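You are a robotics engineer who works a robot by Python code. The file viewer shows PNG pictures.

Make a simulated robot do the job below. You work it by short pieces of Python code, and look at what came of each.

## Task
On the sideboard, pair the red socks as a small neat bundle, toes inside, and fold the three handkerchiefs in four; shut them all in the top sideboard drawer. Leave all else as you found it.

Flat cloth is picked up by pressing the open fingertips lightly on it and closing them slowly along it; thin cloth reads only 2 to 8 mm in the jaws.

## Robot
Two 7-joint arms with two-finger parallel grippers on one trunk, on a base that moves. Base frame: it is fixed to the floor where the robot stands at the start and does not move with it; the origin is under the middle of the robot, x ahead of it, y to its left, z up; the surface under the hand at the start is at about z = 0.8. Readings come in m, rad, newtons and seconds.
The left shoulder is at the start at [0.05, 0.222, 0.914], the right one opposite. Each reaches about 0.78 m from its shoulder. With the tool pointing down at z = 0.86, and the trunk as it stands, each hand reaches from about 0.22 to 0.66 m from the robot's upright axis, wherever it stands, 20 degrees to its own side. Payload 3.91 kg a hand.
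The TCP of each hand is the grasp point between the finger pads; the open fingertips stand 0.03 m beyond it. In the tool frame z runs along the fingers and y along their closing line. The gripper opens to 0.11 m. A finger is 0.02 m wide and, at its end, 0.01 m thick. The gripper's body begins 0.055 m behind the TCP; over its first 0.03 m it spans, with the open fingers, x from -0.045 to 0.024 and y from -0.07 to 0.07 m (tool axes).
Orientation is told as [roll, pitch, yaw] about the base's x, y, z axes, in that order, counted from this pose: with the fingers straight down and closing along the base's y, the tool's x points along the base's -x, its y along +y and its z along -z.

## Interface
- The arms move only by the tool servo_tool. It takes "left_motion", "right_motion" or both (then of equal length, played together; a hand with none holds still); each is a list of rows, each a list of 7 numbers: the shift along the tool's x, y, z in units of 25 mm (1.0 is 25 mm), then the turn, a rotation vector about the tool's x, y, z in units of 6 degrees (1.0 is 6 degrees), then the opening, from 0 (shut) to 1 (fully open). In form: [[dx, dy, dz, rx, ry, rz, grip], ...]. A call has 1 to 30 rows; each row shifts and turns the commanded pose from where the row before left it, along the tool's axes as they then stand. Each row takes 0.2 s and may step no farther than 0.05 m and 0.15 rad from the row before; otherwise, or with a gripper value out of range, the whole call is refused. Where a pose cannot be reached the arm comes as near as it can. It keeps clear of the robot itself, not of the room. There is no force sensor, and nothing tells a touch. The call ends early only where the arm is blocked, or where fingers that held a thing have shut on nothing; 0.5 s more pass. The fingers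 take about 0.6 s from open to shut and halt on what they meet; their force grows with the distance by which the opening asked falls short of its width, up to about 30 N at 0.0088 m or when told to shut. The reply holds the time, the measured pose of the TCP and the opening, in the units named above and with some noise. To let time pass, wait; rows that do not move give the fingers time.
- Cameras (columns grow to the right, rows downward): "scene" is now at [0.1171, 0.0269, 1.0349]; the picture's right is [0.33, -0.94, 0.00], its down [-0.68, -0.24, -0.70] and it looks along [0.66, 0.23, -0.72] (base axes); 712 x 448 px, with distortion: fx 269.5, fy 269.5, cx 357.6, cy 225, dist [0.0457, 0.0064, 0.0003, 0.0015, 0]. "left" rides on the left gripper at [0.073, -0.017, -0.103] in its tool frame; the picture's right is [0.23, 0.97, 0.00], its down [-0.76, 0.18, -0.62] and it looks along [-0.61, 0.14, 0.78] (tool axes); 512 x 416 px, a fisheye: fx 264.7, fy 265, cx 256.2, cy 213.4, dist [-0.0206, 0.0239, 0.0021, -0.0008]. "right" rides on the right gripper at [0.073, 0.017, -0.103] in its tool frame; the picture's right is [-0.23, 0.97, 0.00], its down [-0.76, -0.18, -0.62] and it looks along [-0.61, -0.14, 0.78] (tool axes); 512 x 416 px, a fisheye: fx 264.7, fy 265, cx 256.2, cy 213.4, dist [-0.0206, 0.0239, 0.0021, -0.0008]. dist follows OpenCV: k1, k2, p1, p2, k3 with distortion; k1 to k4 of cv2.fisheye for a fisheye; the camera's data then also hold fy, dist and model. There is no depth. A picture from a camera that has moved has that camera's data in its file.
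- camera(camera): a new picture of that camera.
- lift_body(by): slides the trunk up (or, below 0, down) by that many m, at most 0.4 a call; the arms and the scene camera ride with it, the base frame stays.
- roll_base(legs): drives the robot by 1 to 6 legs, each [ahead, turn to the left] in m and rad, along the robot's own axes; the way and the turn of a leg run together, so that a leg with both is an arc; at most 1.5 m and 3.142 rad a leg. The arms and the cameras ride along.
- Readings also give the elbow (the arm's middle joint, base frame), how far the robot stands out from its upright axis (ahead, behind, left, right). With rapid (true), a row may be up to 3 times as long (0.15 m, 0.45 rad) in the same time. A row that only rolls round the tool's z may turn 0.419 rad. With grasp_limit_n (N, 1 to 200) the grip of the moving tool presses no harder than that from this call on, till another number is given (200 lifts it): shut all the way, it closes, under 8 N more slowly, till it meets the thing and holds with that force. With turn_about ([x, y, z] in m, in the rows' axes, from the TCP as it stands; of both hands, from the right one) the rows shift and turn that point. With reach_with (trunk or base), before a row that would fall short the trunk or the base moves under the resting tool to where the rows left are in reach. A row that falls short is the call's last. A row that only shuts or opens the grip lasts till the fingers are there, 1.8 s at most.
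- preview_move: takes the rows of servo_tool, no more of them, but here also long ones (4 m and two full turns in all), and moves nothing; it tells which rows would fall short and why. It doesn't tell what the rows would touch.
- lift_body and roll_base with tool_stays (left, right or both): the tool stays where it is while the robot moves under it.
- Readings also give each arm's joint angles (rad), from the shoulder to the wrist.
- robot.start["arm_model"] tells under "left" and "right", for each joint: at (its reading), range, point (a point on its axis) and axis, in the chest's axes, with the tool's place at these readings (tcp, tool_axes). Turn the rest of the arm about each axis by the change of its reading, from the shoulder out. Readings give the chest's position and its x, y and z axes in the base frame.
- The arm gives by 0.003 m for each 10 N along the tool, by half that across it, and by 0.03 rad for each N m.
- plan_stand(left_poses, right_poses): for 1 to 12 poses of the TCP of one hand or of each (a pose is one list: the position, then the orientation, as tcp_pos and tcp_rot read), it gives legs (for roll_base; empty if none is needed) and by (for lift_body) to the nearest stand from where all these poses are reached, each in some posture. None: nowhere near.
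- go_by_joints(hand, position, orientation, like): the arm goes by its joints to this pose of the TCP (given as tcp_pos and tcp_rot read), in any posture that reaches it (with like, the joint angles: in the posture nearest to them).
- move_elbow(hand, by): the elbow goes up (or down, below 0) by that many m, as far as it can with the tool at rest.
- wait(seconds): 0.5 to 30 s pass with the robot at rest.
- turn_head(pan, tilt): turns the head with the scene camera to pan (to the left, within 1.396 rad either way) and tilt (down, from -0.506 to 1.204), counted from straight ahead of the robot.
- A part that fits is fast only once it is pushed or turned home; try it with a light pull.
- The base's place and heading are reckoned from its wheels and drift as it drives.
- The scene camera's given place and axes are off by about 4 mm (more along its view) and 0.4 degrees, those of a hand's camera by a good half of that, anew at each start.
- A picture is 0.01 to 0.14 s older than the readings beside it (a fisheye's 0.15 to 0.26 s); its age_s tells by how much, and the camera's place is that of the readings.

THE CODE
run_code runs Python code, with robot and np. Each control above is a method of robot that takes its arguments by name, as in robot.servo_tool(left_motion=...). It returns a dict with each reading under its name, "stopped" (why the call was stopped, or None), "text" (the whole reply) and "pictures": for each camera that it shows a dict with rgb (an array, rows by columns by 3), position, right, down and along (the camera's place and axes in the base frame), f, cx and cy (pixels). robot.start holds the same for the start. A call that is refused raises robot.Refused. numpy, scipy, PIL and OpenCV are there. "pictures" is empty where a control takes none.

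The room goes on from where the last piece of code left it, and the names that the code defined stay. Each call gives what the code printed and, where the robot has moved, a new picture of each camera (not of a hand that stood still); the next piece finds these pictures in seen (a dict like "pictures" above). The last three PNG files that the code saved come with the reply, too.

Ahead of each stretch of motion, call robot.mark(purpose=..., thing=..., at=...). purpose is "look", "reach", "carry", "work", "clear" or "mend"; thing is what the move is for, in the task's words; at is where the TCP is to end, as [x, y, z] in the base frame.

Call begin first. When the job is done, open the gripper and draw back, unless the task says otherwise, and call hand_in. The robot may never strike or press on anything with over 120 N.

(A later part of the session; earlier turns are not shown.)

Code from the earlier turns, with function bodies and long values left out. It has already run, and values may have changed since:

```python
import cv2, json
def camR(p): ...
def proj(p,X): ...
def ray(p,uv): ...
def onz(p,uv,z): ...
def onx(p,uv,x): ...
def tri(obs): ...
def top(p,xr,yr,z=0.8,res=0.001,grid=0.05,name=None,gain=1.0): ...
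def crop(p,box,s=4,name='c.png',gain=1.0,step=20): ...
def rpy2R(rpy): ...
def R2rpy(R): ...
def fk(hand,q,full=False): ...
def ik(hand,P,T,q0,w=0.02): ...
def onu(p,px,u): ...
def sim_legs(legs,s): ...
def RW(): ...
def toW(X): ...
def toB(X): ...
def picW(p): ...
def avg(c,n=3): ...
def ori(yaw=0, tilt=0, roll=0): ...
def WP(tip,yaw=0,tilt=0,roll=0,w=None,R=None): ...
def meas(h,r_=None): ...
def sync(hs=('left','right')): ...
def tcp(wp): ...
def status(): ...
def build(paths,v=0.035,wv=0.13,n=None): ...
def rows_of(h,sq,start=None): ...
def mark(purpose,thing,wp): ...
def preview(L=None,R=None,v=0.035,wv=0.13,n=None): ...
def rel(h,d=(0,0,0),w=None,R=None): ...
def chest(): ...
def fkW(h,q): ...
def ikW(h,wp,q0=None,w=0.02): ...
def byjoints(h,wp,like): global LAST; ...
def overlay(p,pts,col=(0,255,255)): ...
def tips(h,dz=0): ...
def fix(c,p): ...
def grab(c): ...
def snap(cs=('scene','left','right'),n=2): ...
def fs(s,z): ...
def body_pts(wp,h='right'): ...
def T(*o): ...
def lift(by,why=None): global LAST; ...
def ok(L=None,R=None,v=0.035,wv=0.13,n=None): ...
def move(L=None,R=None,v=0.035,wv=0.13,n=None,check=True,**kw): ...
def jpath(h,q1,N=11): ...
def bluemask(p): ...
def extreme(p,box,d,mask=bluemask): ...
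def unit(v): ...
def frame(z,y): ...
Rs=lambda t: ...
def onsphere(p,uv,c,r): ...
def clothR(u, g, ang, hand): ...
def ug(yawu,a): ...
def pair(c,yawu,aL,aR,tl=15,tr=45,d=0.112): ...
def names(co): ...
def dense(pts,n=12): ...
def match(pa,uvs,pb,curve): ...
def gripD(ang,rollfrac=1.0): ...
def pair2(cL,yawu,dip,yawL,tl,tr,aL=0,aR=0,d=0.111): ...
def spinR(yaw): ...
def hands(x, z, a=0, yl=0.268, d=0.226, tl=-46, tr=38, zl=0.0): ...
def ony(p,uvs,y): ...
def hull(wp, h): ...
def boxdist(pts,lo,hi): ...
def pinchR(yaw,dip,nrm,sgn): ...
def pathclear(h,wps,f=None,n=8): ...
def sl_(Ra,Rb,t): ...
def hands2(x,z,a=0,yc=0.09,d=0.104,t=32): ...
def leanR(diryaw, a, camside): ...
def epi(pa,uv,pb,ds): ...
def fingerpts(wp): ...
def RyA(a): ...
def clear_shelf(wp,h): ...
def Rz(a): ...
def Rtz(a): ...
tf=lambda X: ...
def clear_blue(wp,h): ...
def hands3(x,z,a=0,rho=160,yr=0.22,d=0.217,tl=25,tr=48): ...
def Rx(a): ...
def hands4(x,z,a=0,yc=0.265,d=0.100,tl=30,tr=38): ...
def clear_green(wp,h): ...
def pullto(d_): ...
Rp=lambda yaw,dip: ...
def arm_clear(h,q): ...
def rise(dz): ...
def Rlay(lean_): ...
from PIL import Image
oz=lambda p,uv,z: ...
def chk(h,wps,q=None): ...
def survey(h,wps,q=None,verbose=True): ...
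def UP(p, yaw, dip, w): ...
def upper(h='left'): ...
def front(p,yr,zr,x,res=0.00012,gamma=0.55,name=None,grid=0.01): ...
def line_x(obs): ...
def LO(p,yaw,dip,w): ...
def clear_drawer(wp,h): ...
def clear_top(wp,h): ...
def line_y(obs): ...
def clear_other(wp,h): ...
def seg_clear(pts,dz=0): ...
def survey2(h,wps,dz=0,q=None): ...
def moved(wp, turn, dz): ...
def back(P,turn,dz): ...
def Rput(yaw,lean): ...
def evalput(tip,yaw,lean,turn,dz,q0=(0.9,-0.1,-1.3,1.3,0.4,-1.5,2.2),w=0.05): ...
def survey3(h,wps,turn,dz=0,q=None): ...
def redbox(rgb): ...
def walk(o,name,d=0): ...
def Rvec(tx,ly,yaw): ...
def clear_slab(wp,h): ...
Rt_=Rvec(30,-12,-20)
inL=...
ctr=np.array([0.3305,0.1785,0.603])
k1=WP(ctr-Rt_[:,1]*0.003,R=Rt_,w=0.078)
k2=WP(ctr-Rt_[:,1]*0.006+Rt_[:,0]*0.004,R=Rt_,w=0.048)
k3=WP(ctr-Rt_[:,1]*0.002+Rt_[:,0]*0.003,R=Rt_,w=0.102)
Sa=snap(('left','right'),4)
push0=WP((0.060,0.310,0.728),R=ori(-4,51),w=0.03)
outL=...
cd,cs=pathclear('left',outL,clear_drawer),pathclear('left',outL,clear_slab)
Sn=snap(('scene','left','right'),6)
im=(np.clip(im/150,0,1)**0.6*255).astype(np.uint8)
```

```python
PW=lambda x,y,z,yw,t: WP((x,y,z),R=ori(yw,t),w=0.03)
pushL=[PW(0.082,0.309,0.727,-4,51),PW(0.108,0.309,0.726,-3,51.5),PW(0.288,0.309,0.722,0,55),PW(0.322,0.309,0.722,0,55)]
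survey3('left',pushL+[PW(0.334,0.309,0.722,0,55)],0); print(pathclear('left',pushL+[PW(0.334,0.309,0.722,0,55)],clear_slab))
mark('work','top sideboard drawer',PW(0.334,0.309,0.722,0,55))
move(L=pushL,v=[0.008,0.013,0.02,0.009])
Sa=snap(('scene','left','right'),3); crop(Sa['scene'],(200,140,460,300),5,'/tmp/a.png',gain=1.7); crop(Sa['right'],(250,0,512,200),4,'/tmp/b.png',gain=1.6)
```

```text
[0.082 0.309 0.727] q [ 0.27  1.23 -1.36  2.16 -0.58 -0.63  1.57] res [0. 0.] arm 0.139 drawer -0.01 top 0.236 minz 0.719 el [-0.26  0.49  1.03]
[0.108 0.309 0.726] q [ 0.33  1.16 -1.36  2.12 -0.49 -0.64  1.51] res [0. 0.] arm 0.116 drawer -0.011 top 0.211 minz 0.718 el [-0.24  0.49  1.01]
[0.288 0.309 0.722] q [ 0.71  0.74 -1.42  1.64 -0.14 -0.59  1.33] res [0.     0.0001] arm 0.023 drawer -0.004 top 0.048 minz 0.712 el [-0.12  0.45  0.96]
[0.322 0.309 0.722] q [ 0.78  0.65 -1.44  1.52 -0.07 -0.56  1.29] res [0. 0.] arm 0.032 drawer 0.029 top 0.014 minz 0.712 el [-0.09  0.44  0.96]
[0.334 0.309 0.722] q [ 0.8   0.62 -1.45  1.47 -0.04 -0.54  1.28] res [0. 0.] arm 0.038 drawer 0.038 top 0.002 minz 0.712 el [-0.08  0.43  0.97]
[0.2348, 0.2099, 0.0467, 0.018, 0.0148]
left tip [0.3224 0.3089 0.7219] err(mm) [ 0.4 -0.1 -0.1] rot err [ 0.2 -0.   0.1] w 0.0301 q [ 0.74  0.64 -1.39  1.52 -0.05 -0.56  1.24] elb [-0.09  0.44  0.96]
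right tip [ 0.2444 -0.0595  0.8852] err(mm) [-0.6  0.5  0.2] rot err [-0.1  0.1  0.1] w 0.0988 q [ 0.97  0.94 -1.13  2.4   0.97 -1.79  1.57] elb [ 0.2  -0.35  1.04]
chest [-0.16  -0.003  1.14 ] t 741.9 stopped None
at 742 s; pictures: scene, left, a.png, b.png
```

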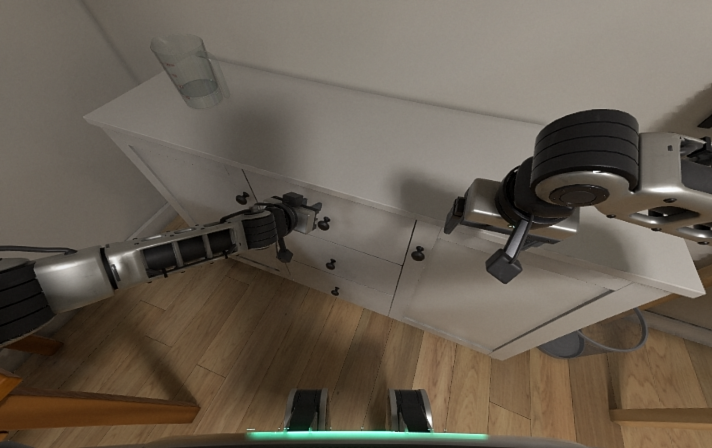

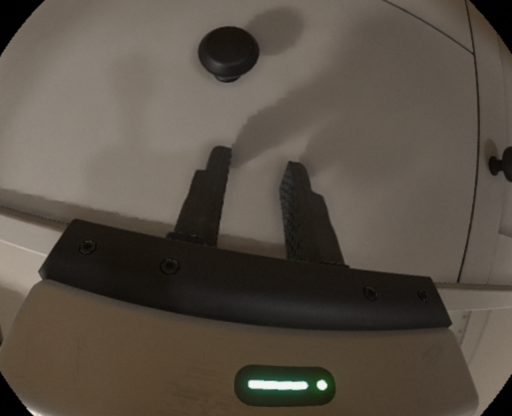

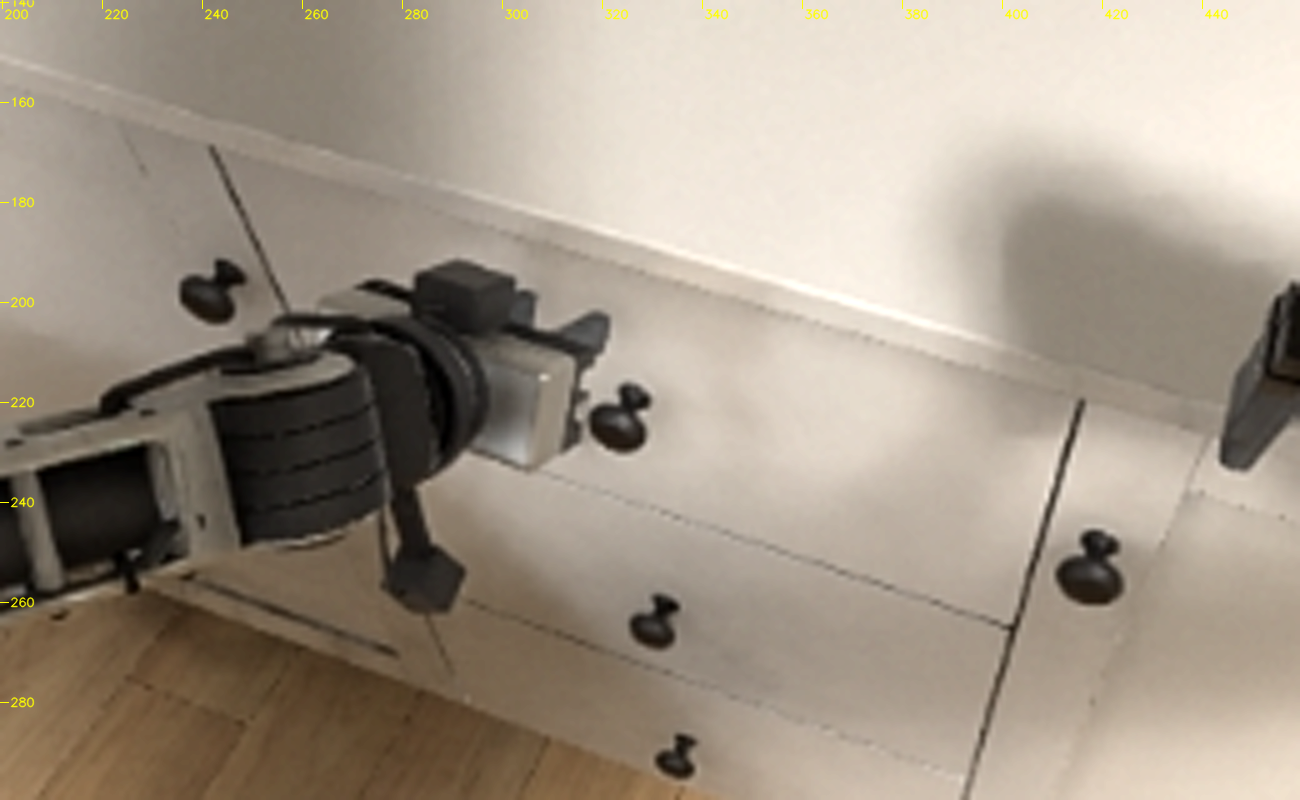

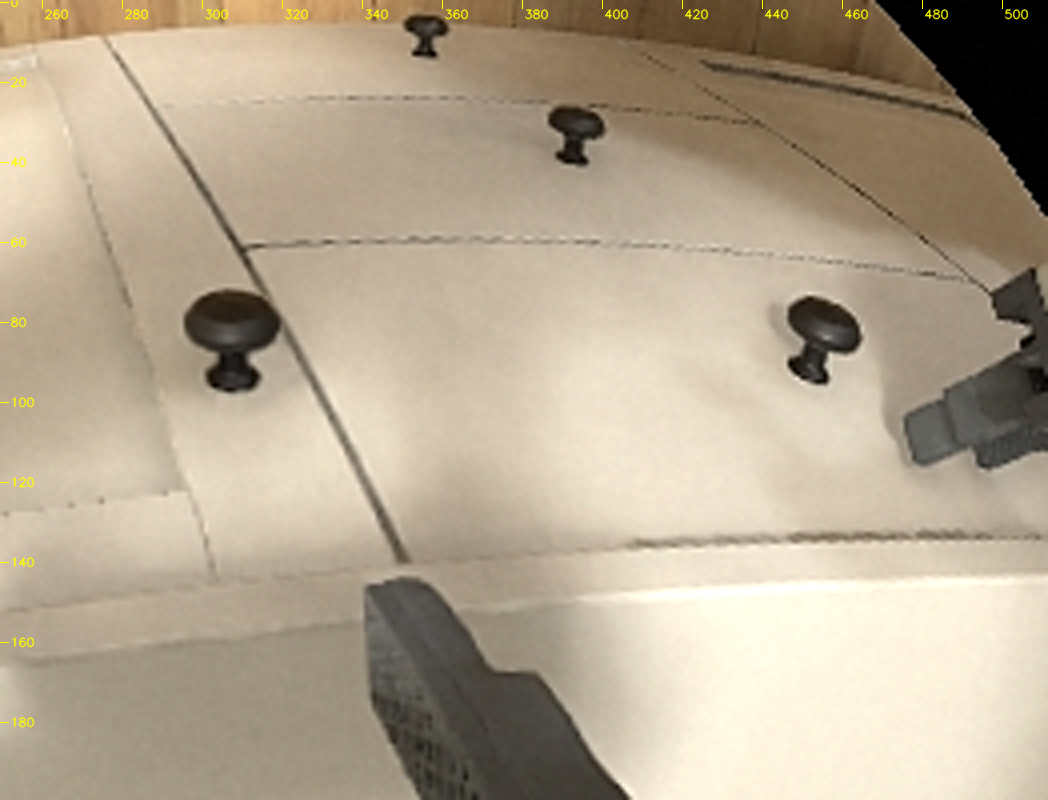

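```python
def blob(p,uv,r=16):
    g=p['rgb'].astype(float).mean(2); u,v=int(uv[0]),int(uv[1]); sub=g[max(v-r,0):v+r,max(u-r,0):u+r]
    m=(sub<0.55*np.median(sub)).astype(np.uint8); dt=cv2.distanceTransform(m,cv2.DIST_L2,5); w=np.clip(dt-0.6*dt.max(),0,None); yy,xx=np.indices(w.shape)
    return (max(u-r,0)+(w*xx).sum()/w.sum(), max(v-r,0)+(w*yy).sum()/w.sum())
sc_,ri_=Sa['scene'],Sa['right']
print('top drawer'); T((sc_,blob(sc_,(324,224),9)),(ri_,blob(ri_,(455,82),14)),(Sa['left'],blob(Sa['left'],(228,50),50)))
print('second'); T((sc_,blob(sc_,(330,265),9)),(ri_,blob(ri_,(393,31),12)))
print('right door'); T((sc_,blob(sc_,(417,256),11)),(ri_,blob(ri_,(307,80),20)))
print('top (2 cams)'); T((sc_,blob(sc_,(324,224),9)),(ri_,blob(ri_,(455,82),14)))
crop(ri_,(285,40,345,100),14,'/tmp/a.png',gain=1.5,step=10);
```

```text
top drawer
[0.3108 0.2809 0.6538] [0.0005 0.0023 0.0018]
second
[0.3171 0.2855 0.4037] [0.0005 0.0005]
right door
[0.3086 0.0204 0.6574] [0.0009 0.0009]
top (2 cams)
[0.3116 0.282  0.651 ] [0.0013 0.0013]
at 742 s; pictures: a.png
```

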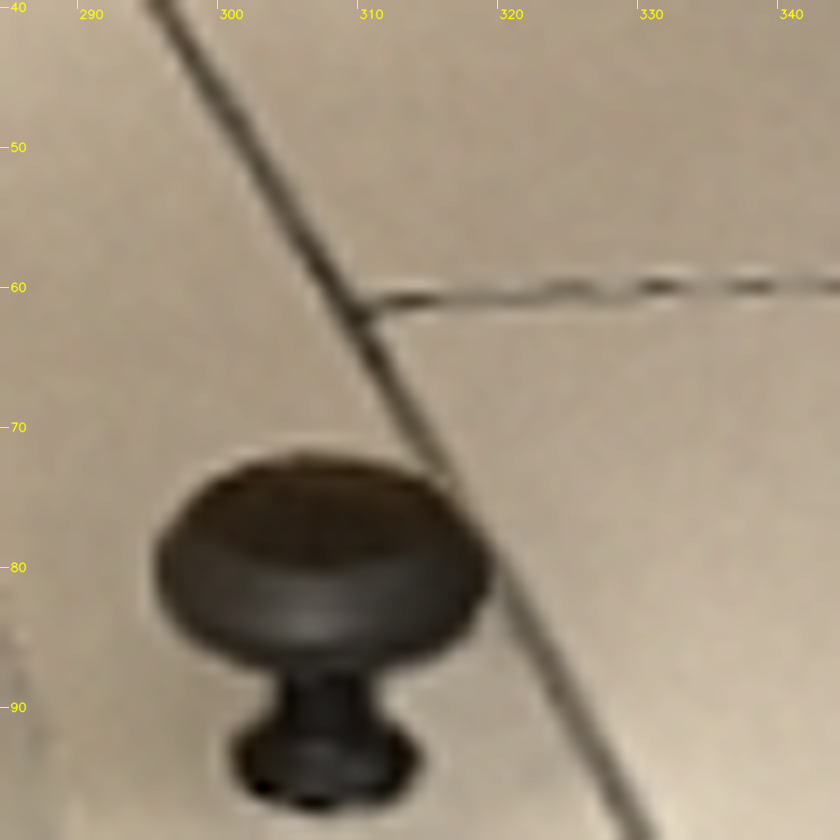

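```python
endL=WP((0.17,0.335,0.80),R=ori(0,48),w=0.105)
survey3('left',[endL],0)
mark('clear','top sideboard drawer',endL)
move(L=[endL],v=0.035)
Sf=snap(('scene','left','right'),3)
im=Image.fromarray(np.clip(Sf['scene']['rgb']*1.4,0,255).astype(np.uint8)); im.resize((im.width*2,im.height*2),Image.BICUBIC).save('/tmp/a.png')
print(blob(Sf['scene'],(324,224),9),blob(sc_,(324,224),9))
```

```text
[0.17  0.335 0.8  ] q [ 0.74  1.18 -1.43  2.21  0.12 -0.76  1.2 ] res [0. 0.] arm 0.137 drawer 0.057 top 0.146 minz 0.793 el [-0.21  0.5   1.05]
left tip [0.1701 0.3345 0.7998] err(mm) [ 0.1 -0.5 -0.2] rot err [-0.1 -0.   0.2] w 0.1053 q [ 0.74  1.18 -1.42  2.21  0.12 -0.76  1.2 ] elb [-0.21  0.5   1.04]
right tip [ 0.2445 -0.0596  0.885 ] err(mm) [-0.5  0.4  0. ] rot err [-0.1  0.1  0.1] w 0.0988 q [ 0.97  0.94 -1.13  2.4   0.97 -1.79  1.57] elb [ 0.2  -0.35  1.04]
chest [-0.159 -0.003  1.14 ] t 743.6 stopped None
(np.float64(322.59475147152443), np.float64(224.7670115227613)) (np.float64(322.56133053885407), np.float64(224.66254457413777))
at 744 s; pictures: scene, left, a.png
```

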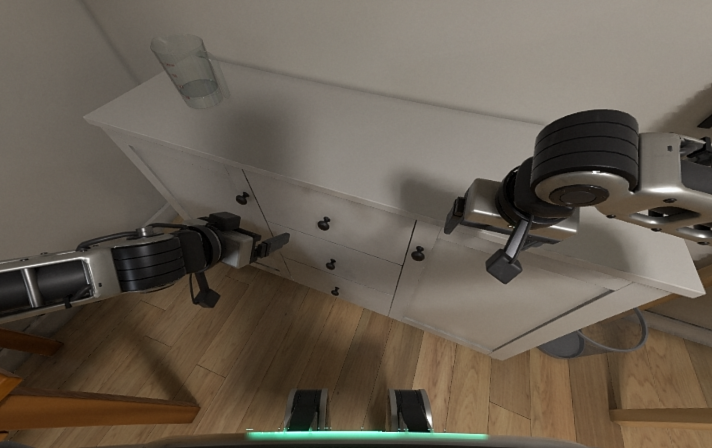

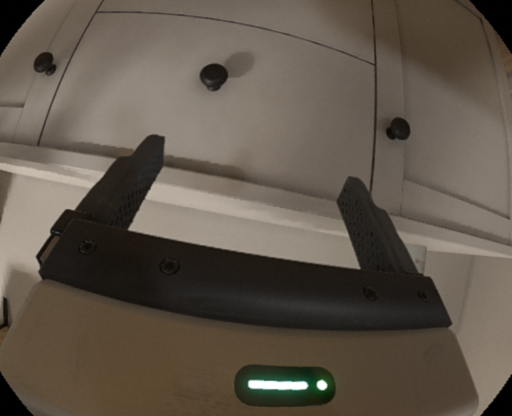

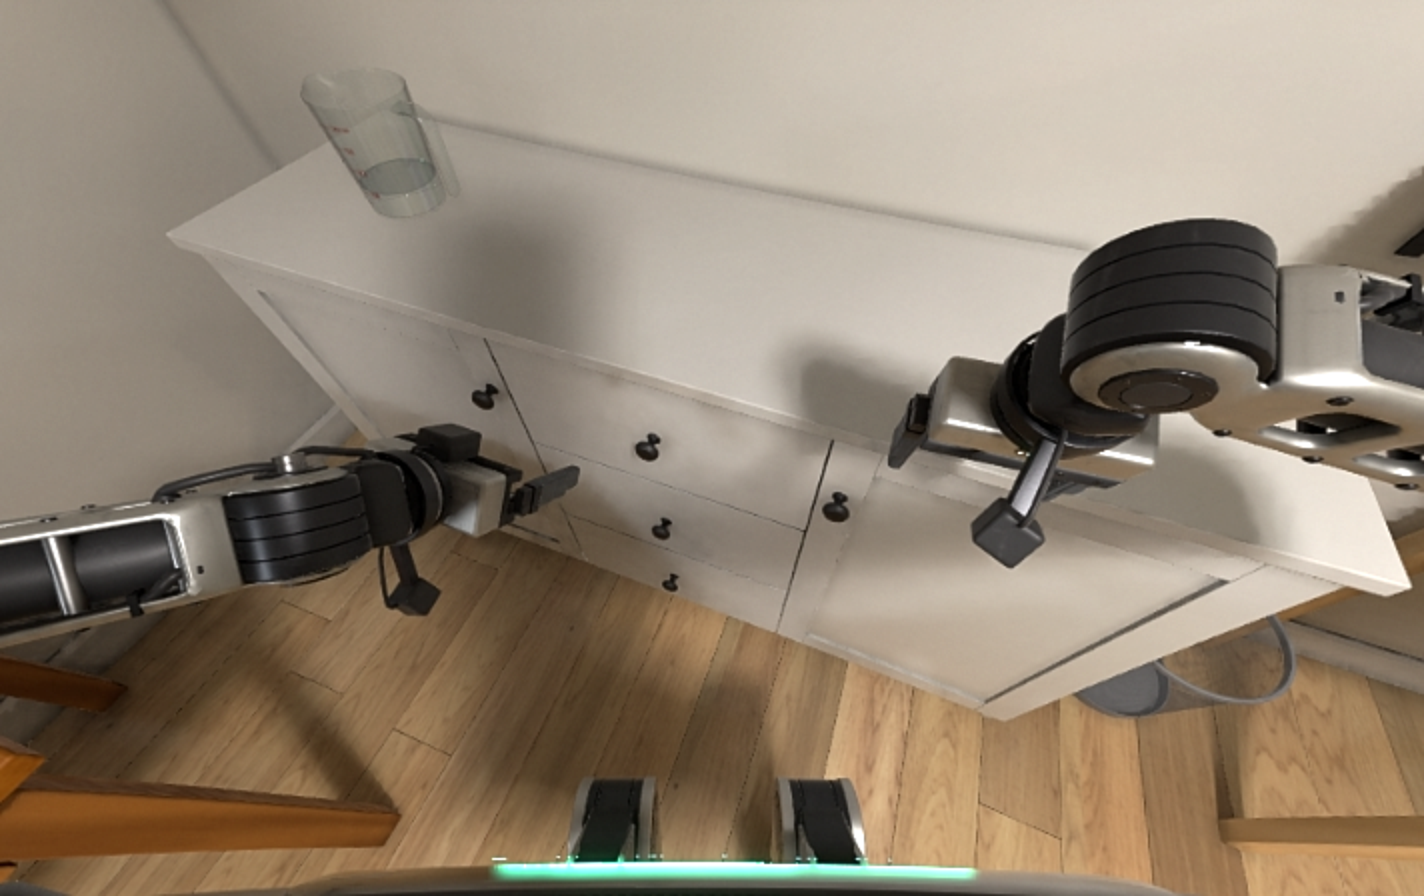

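Request:
hand_in()

```text
Handed in.
```

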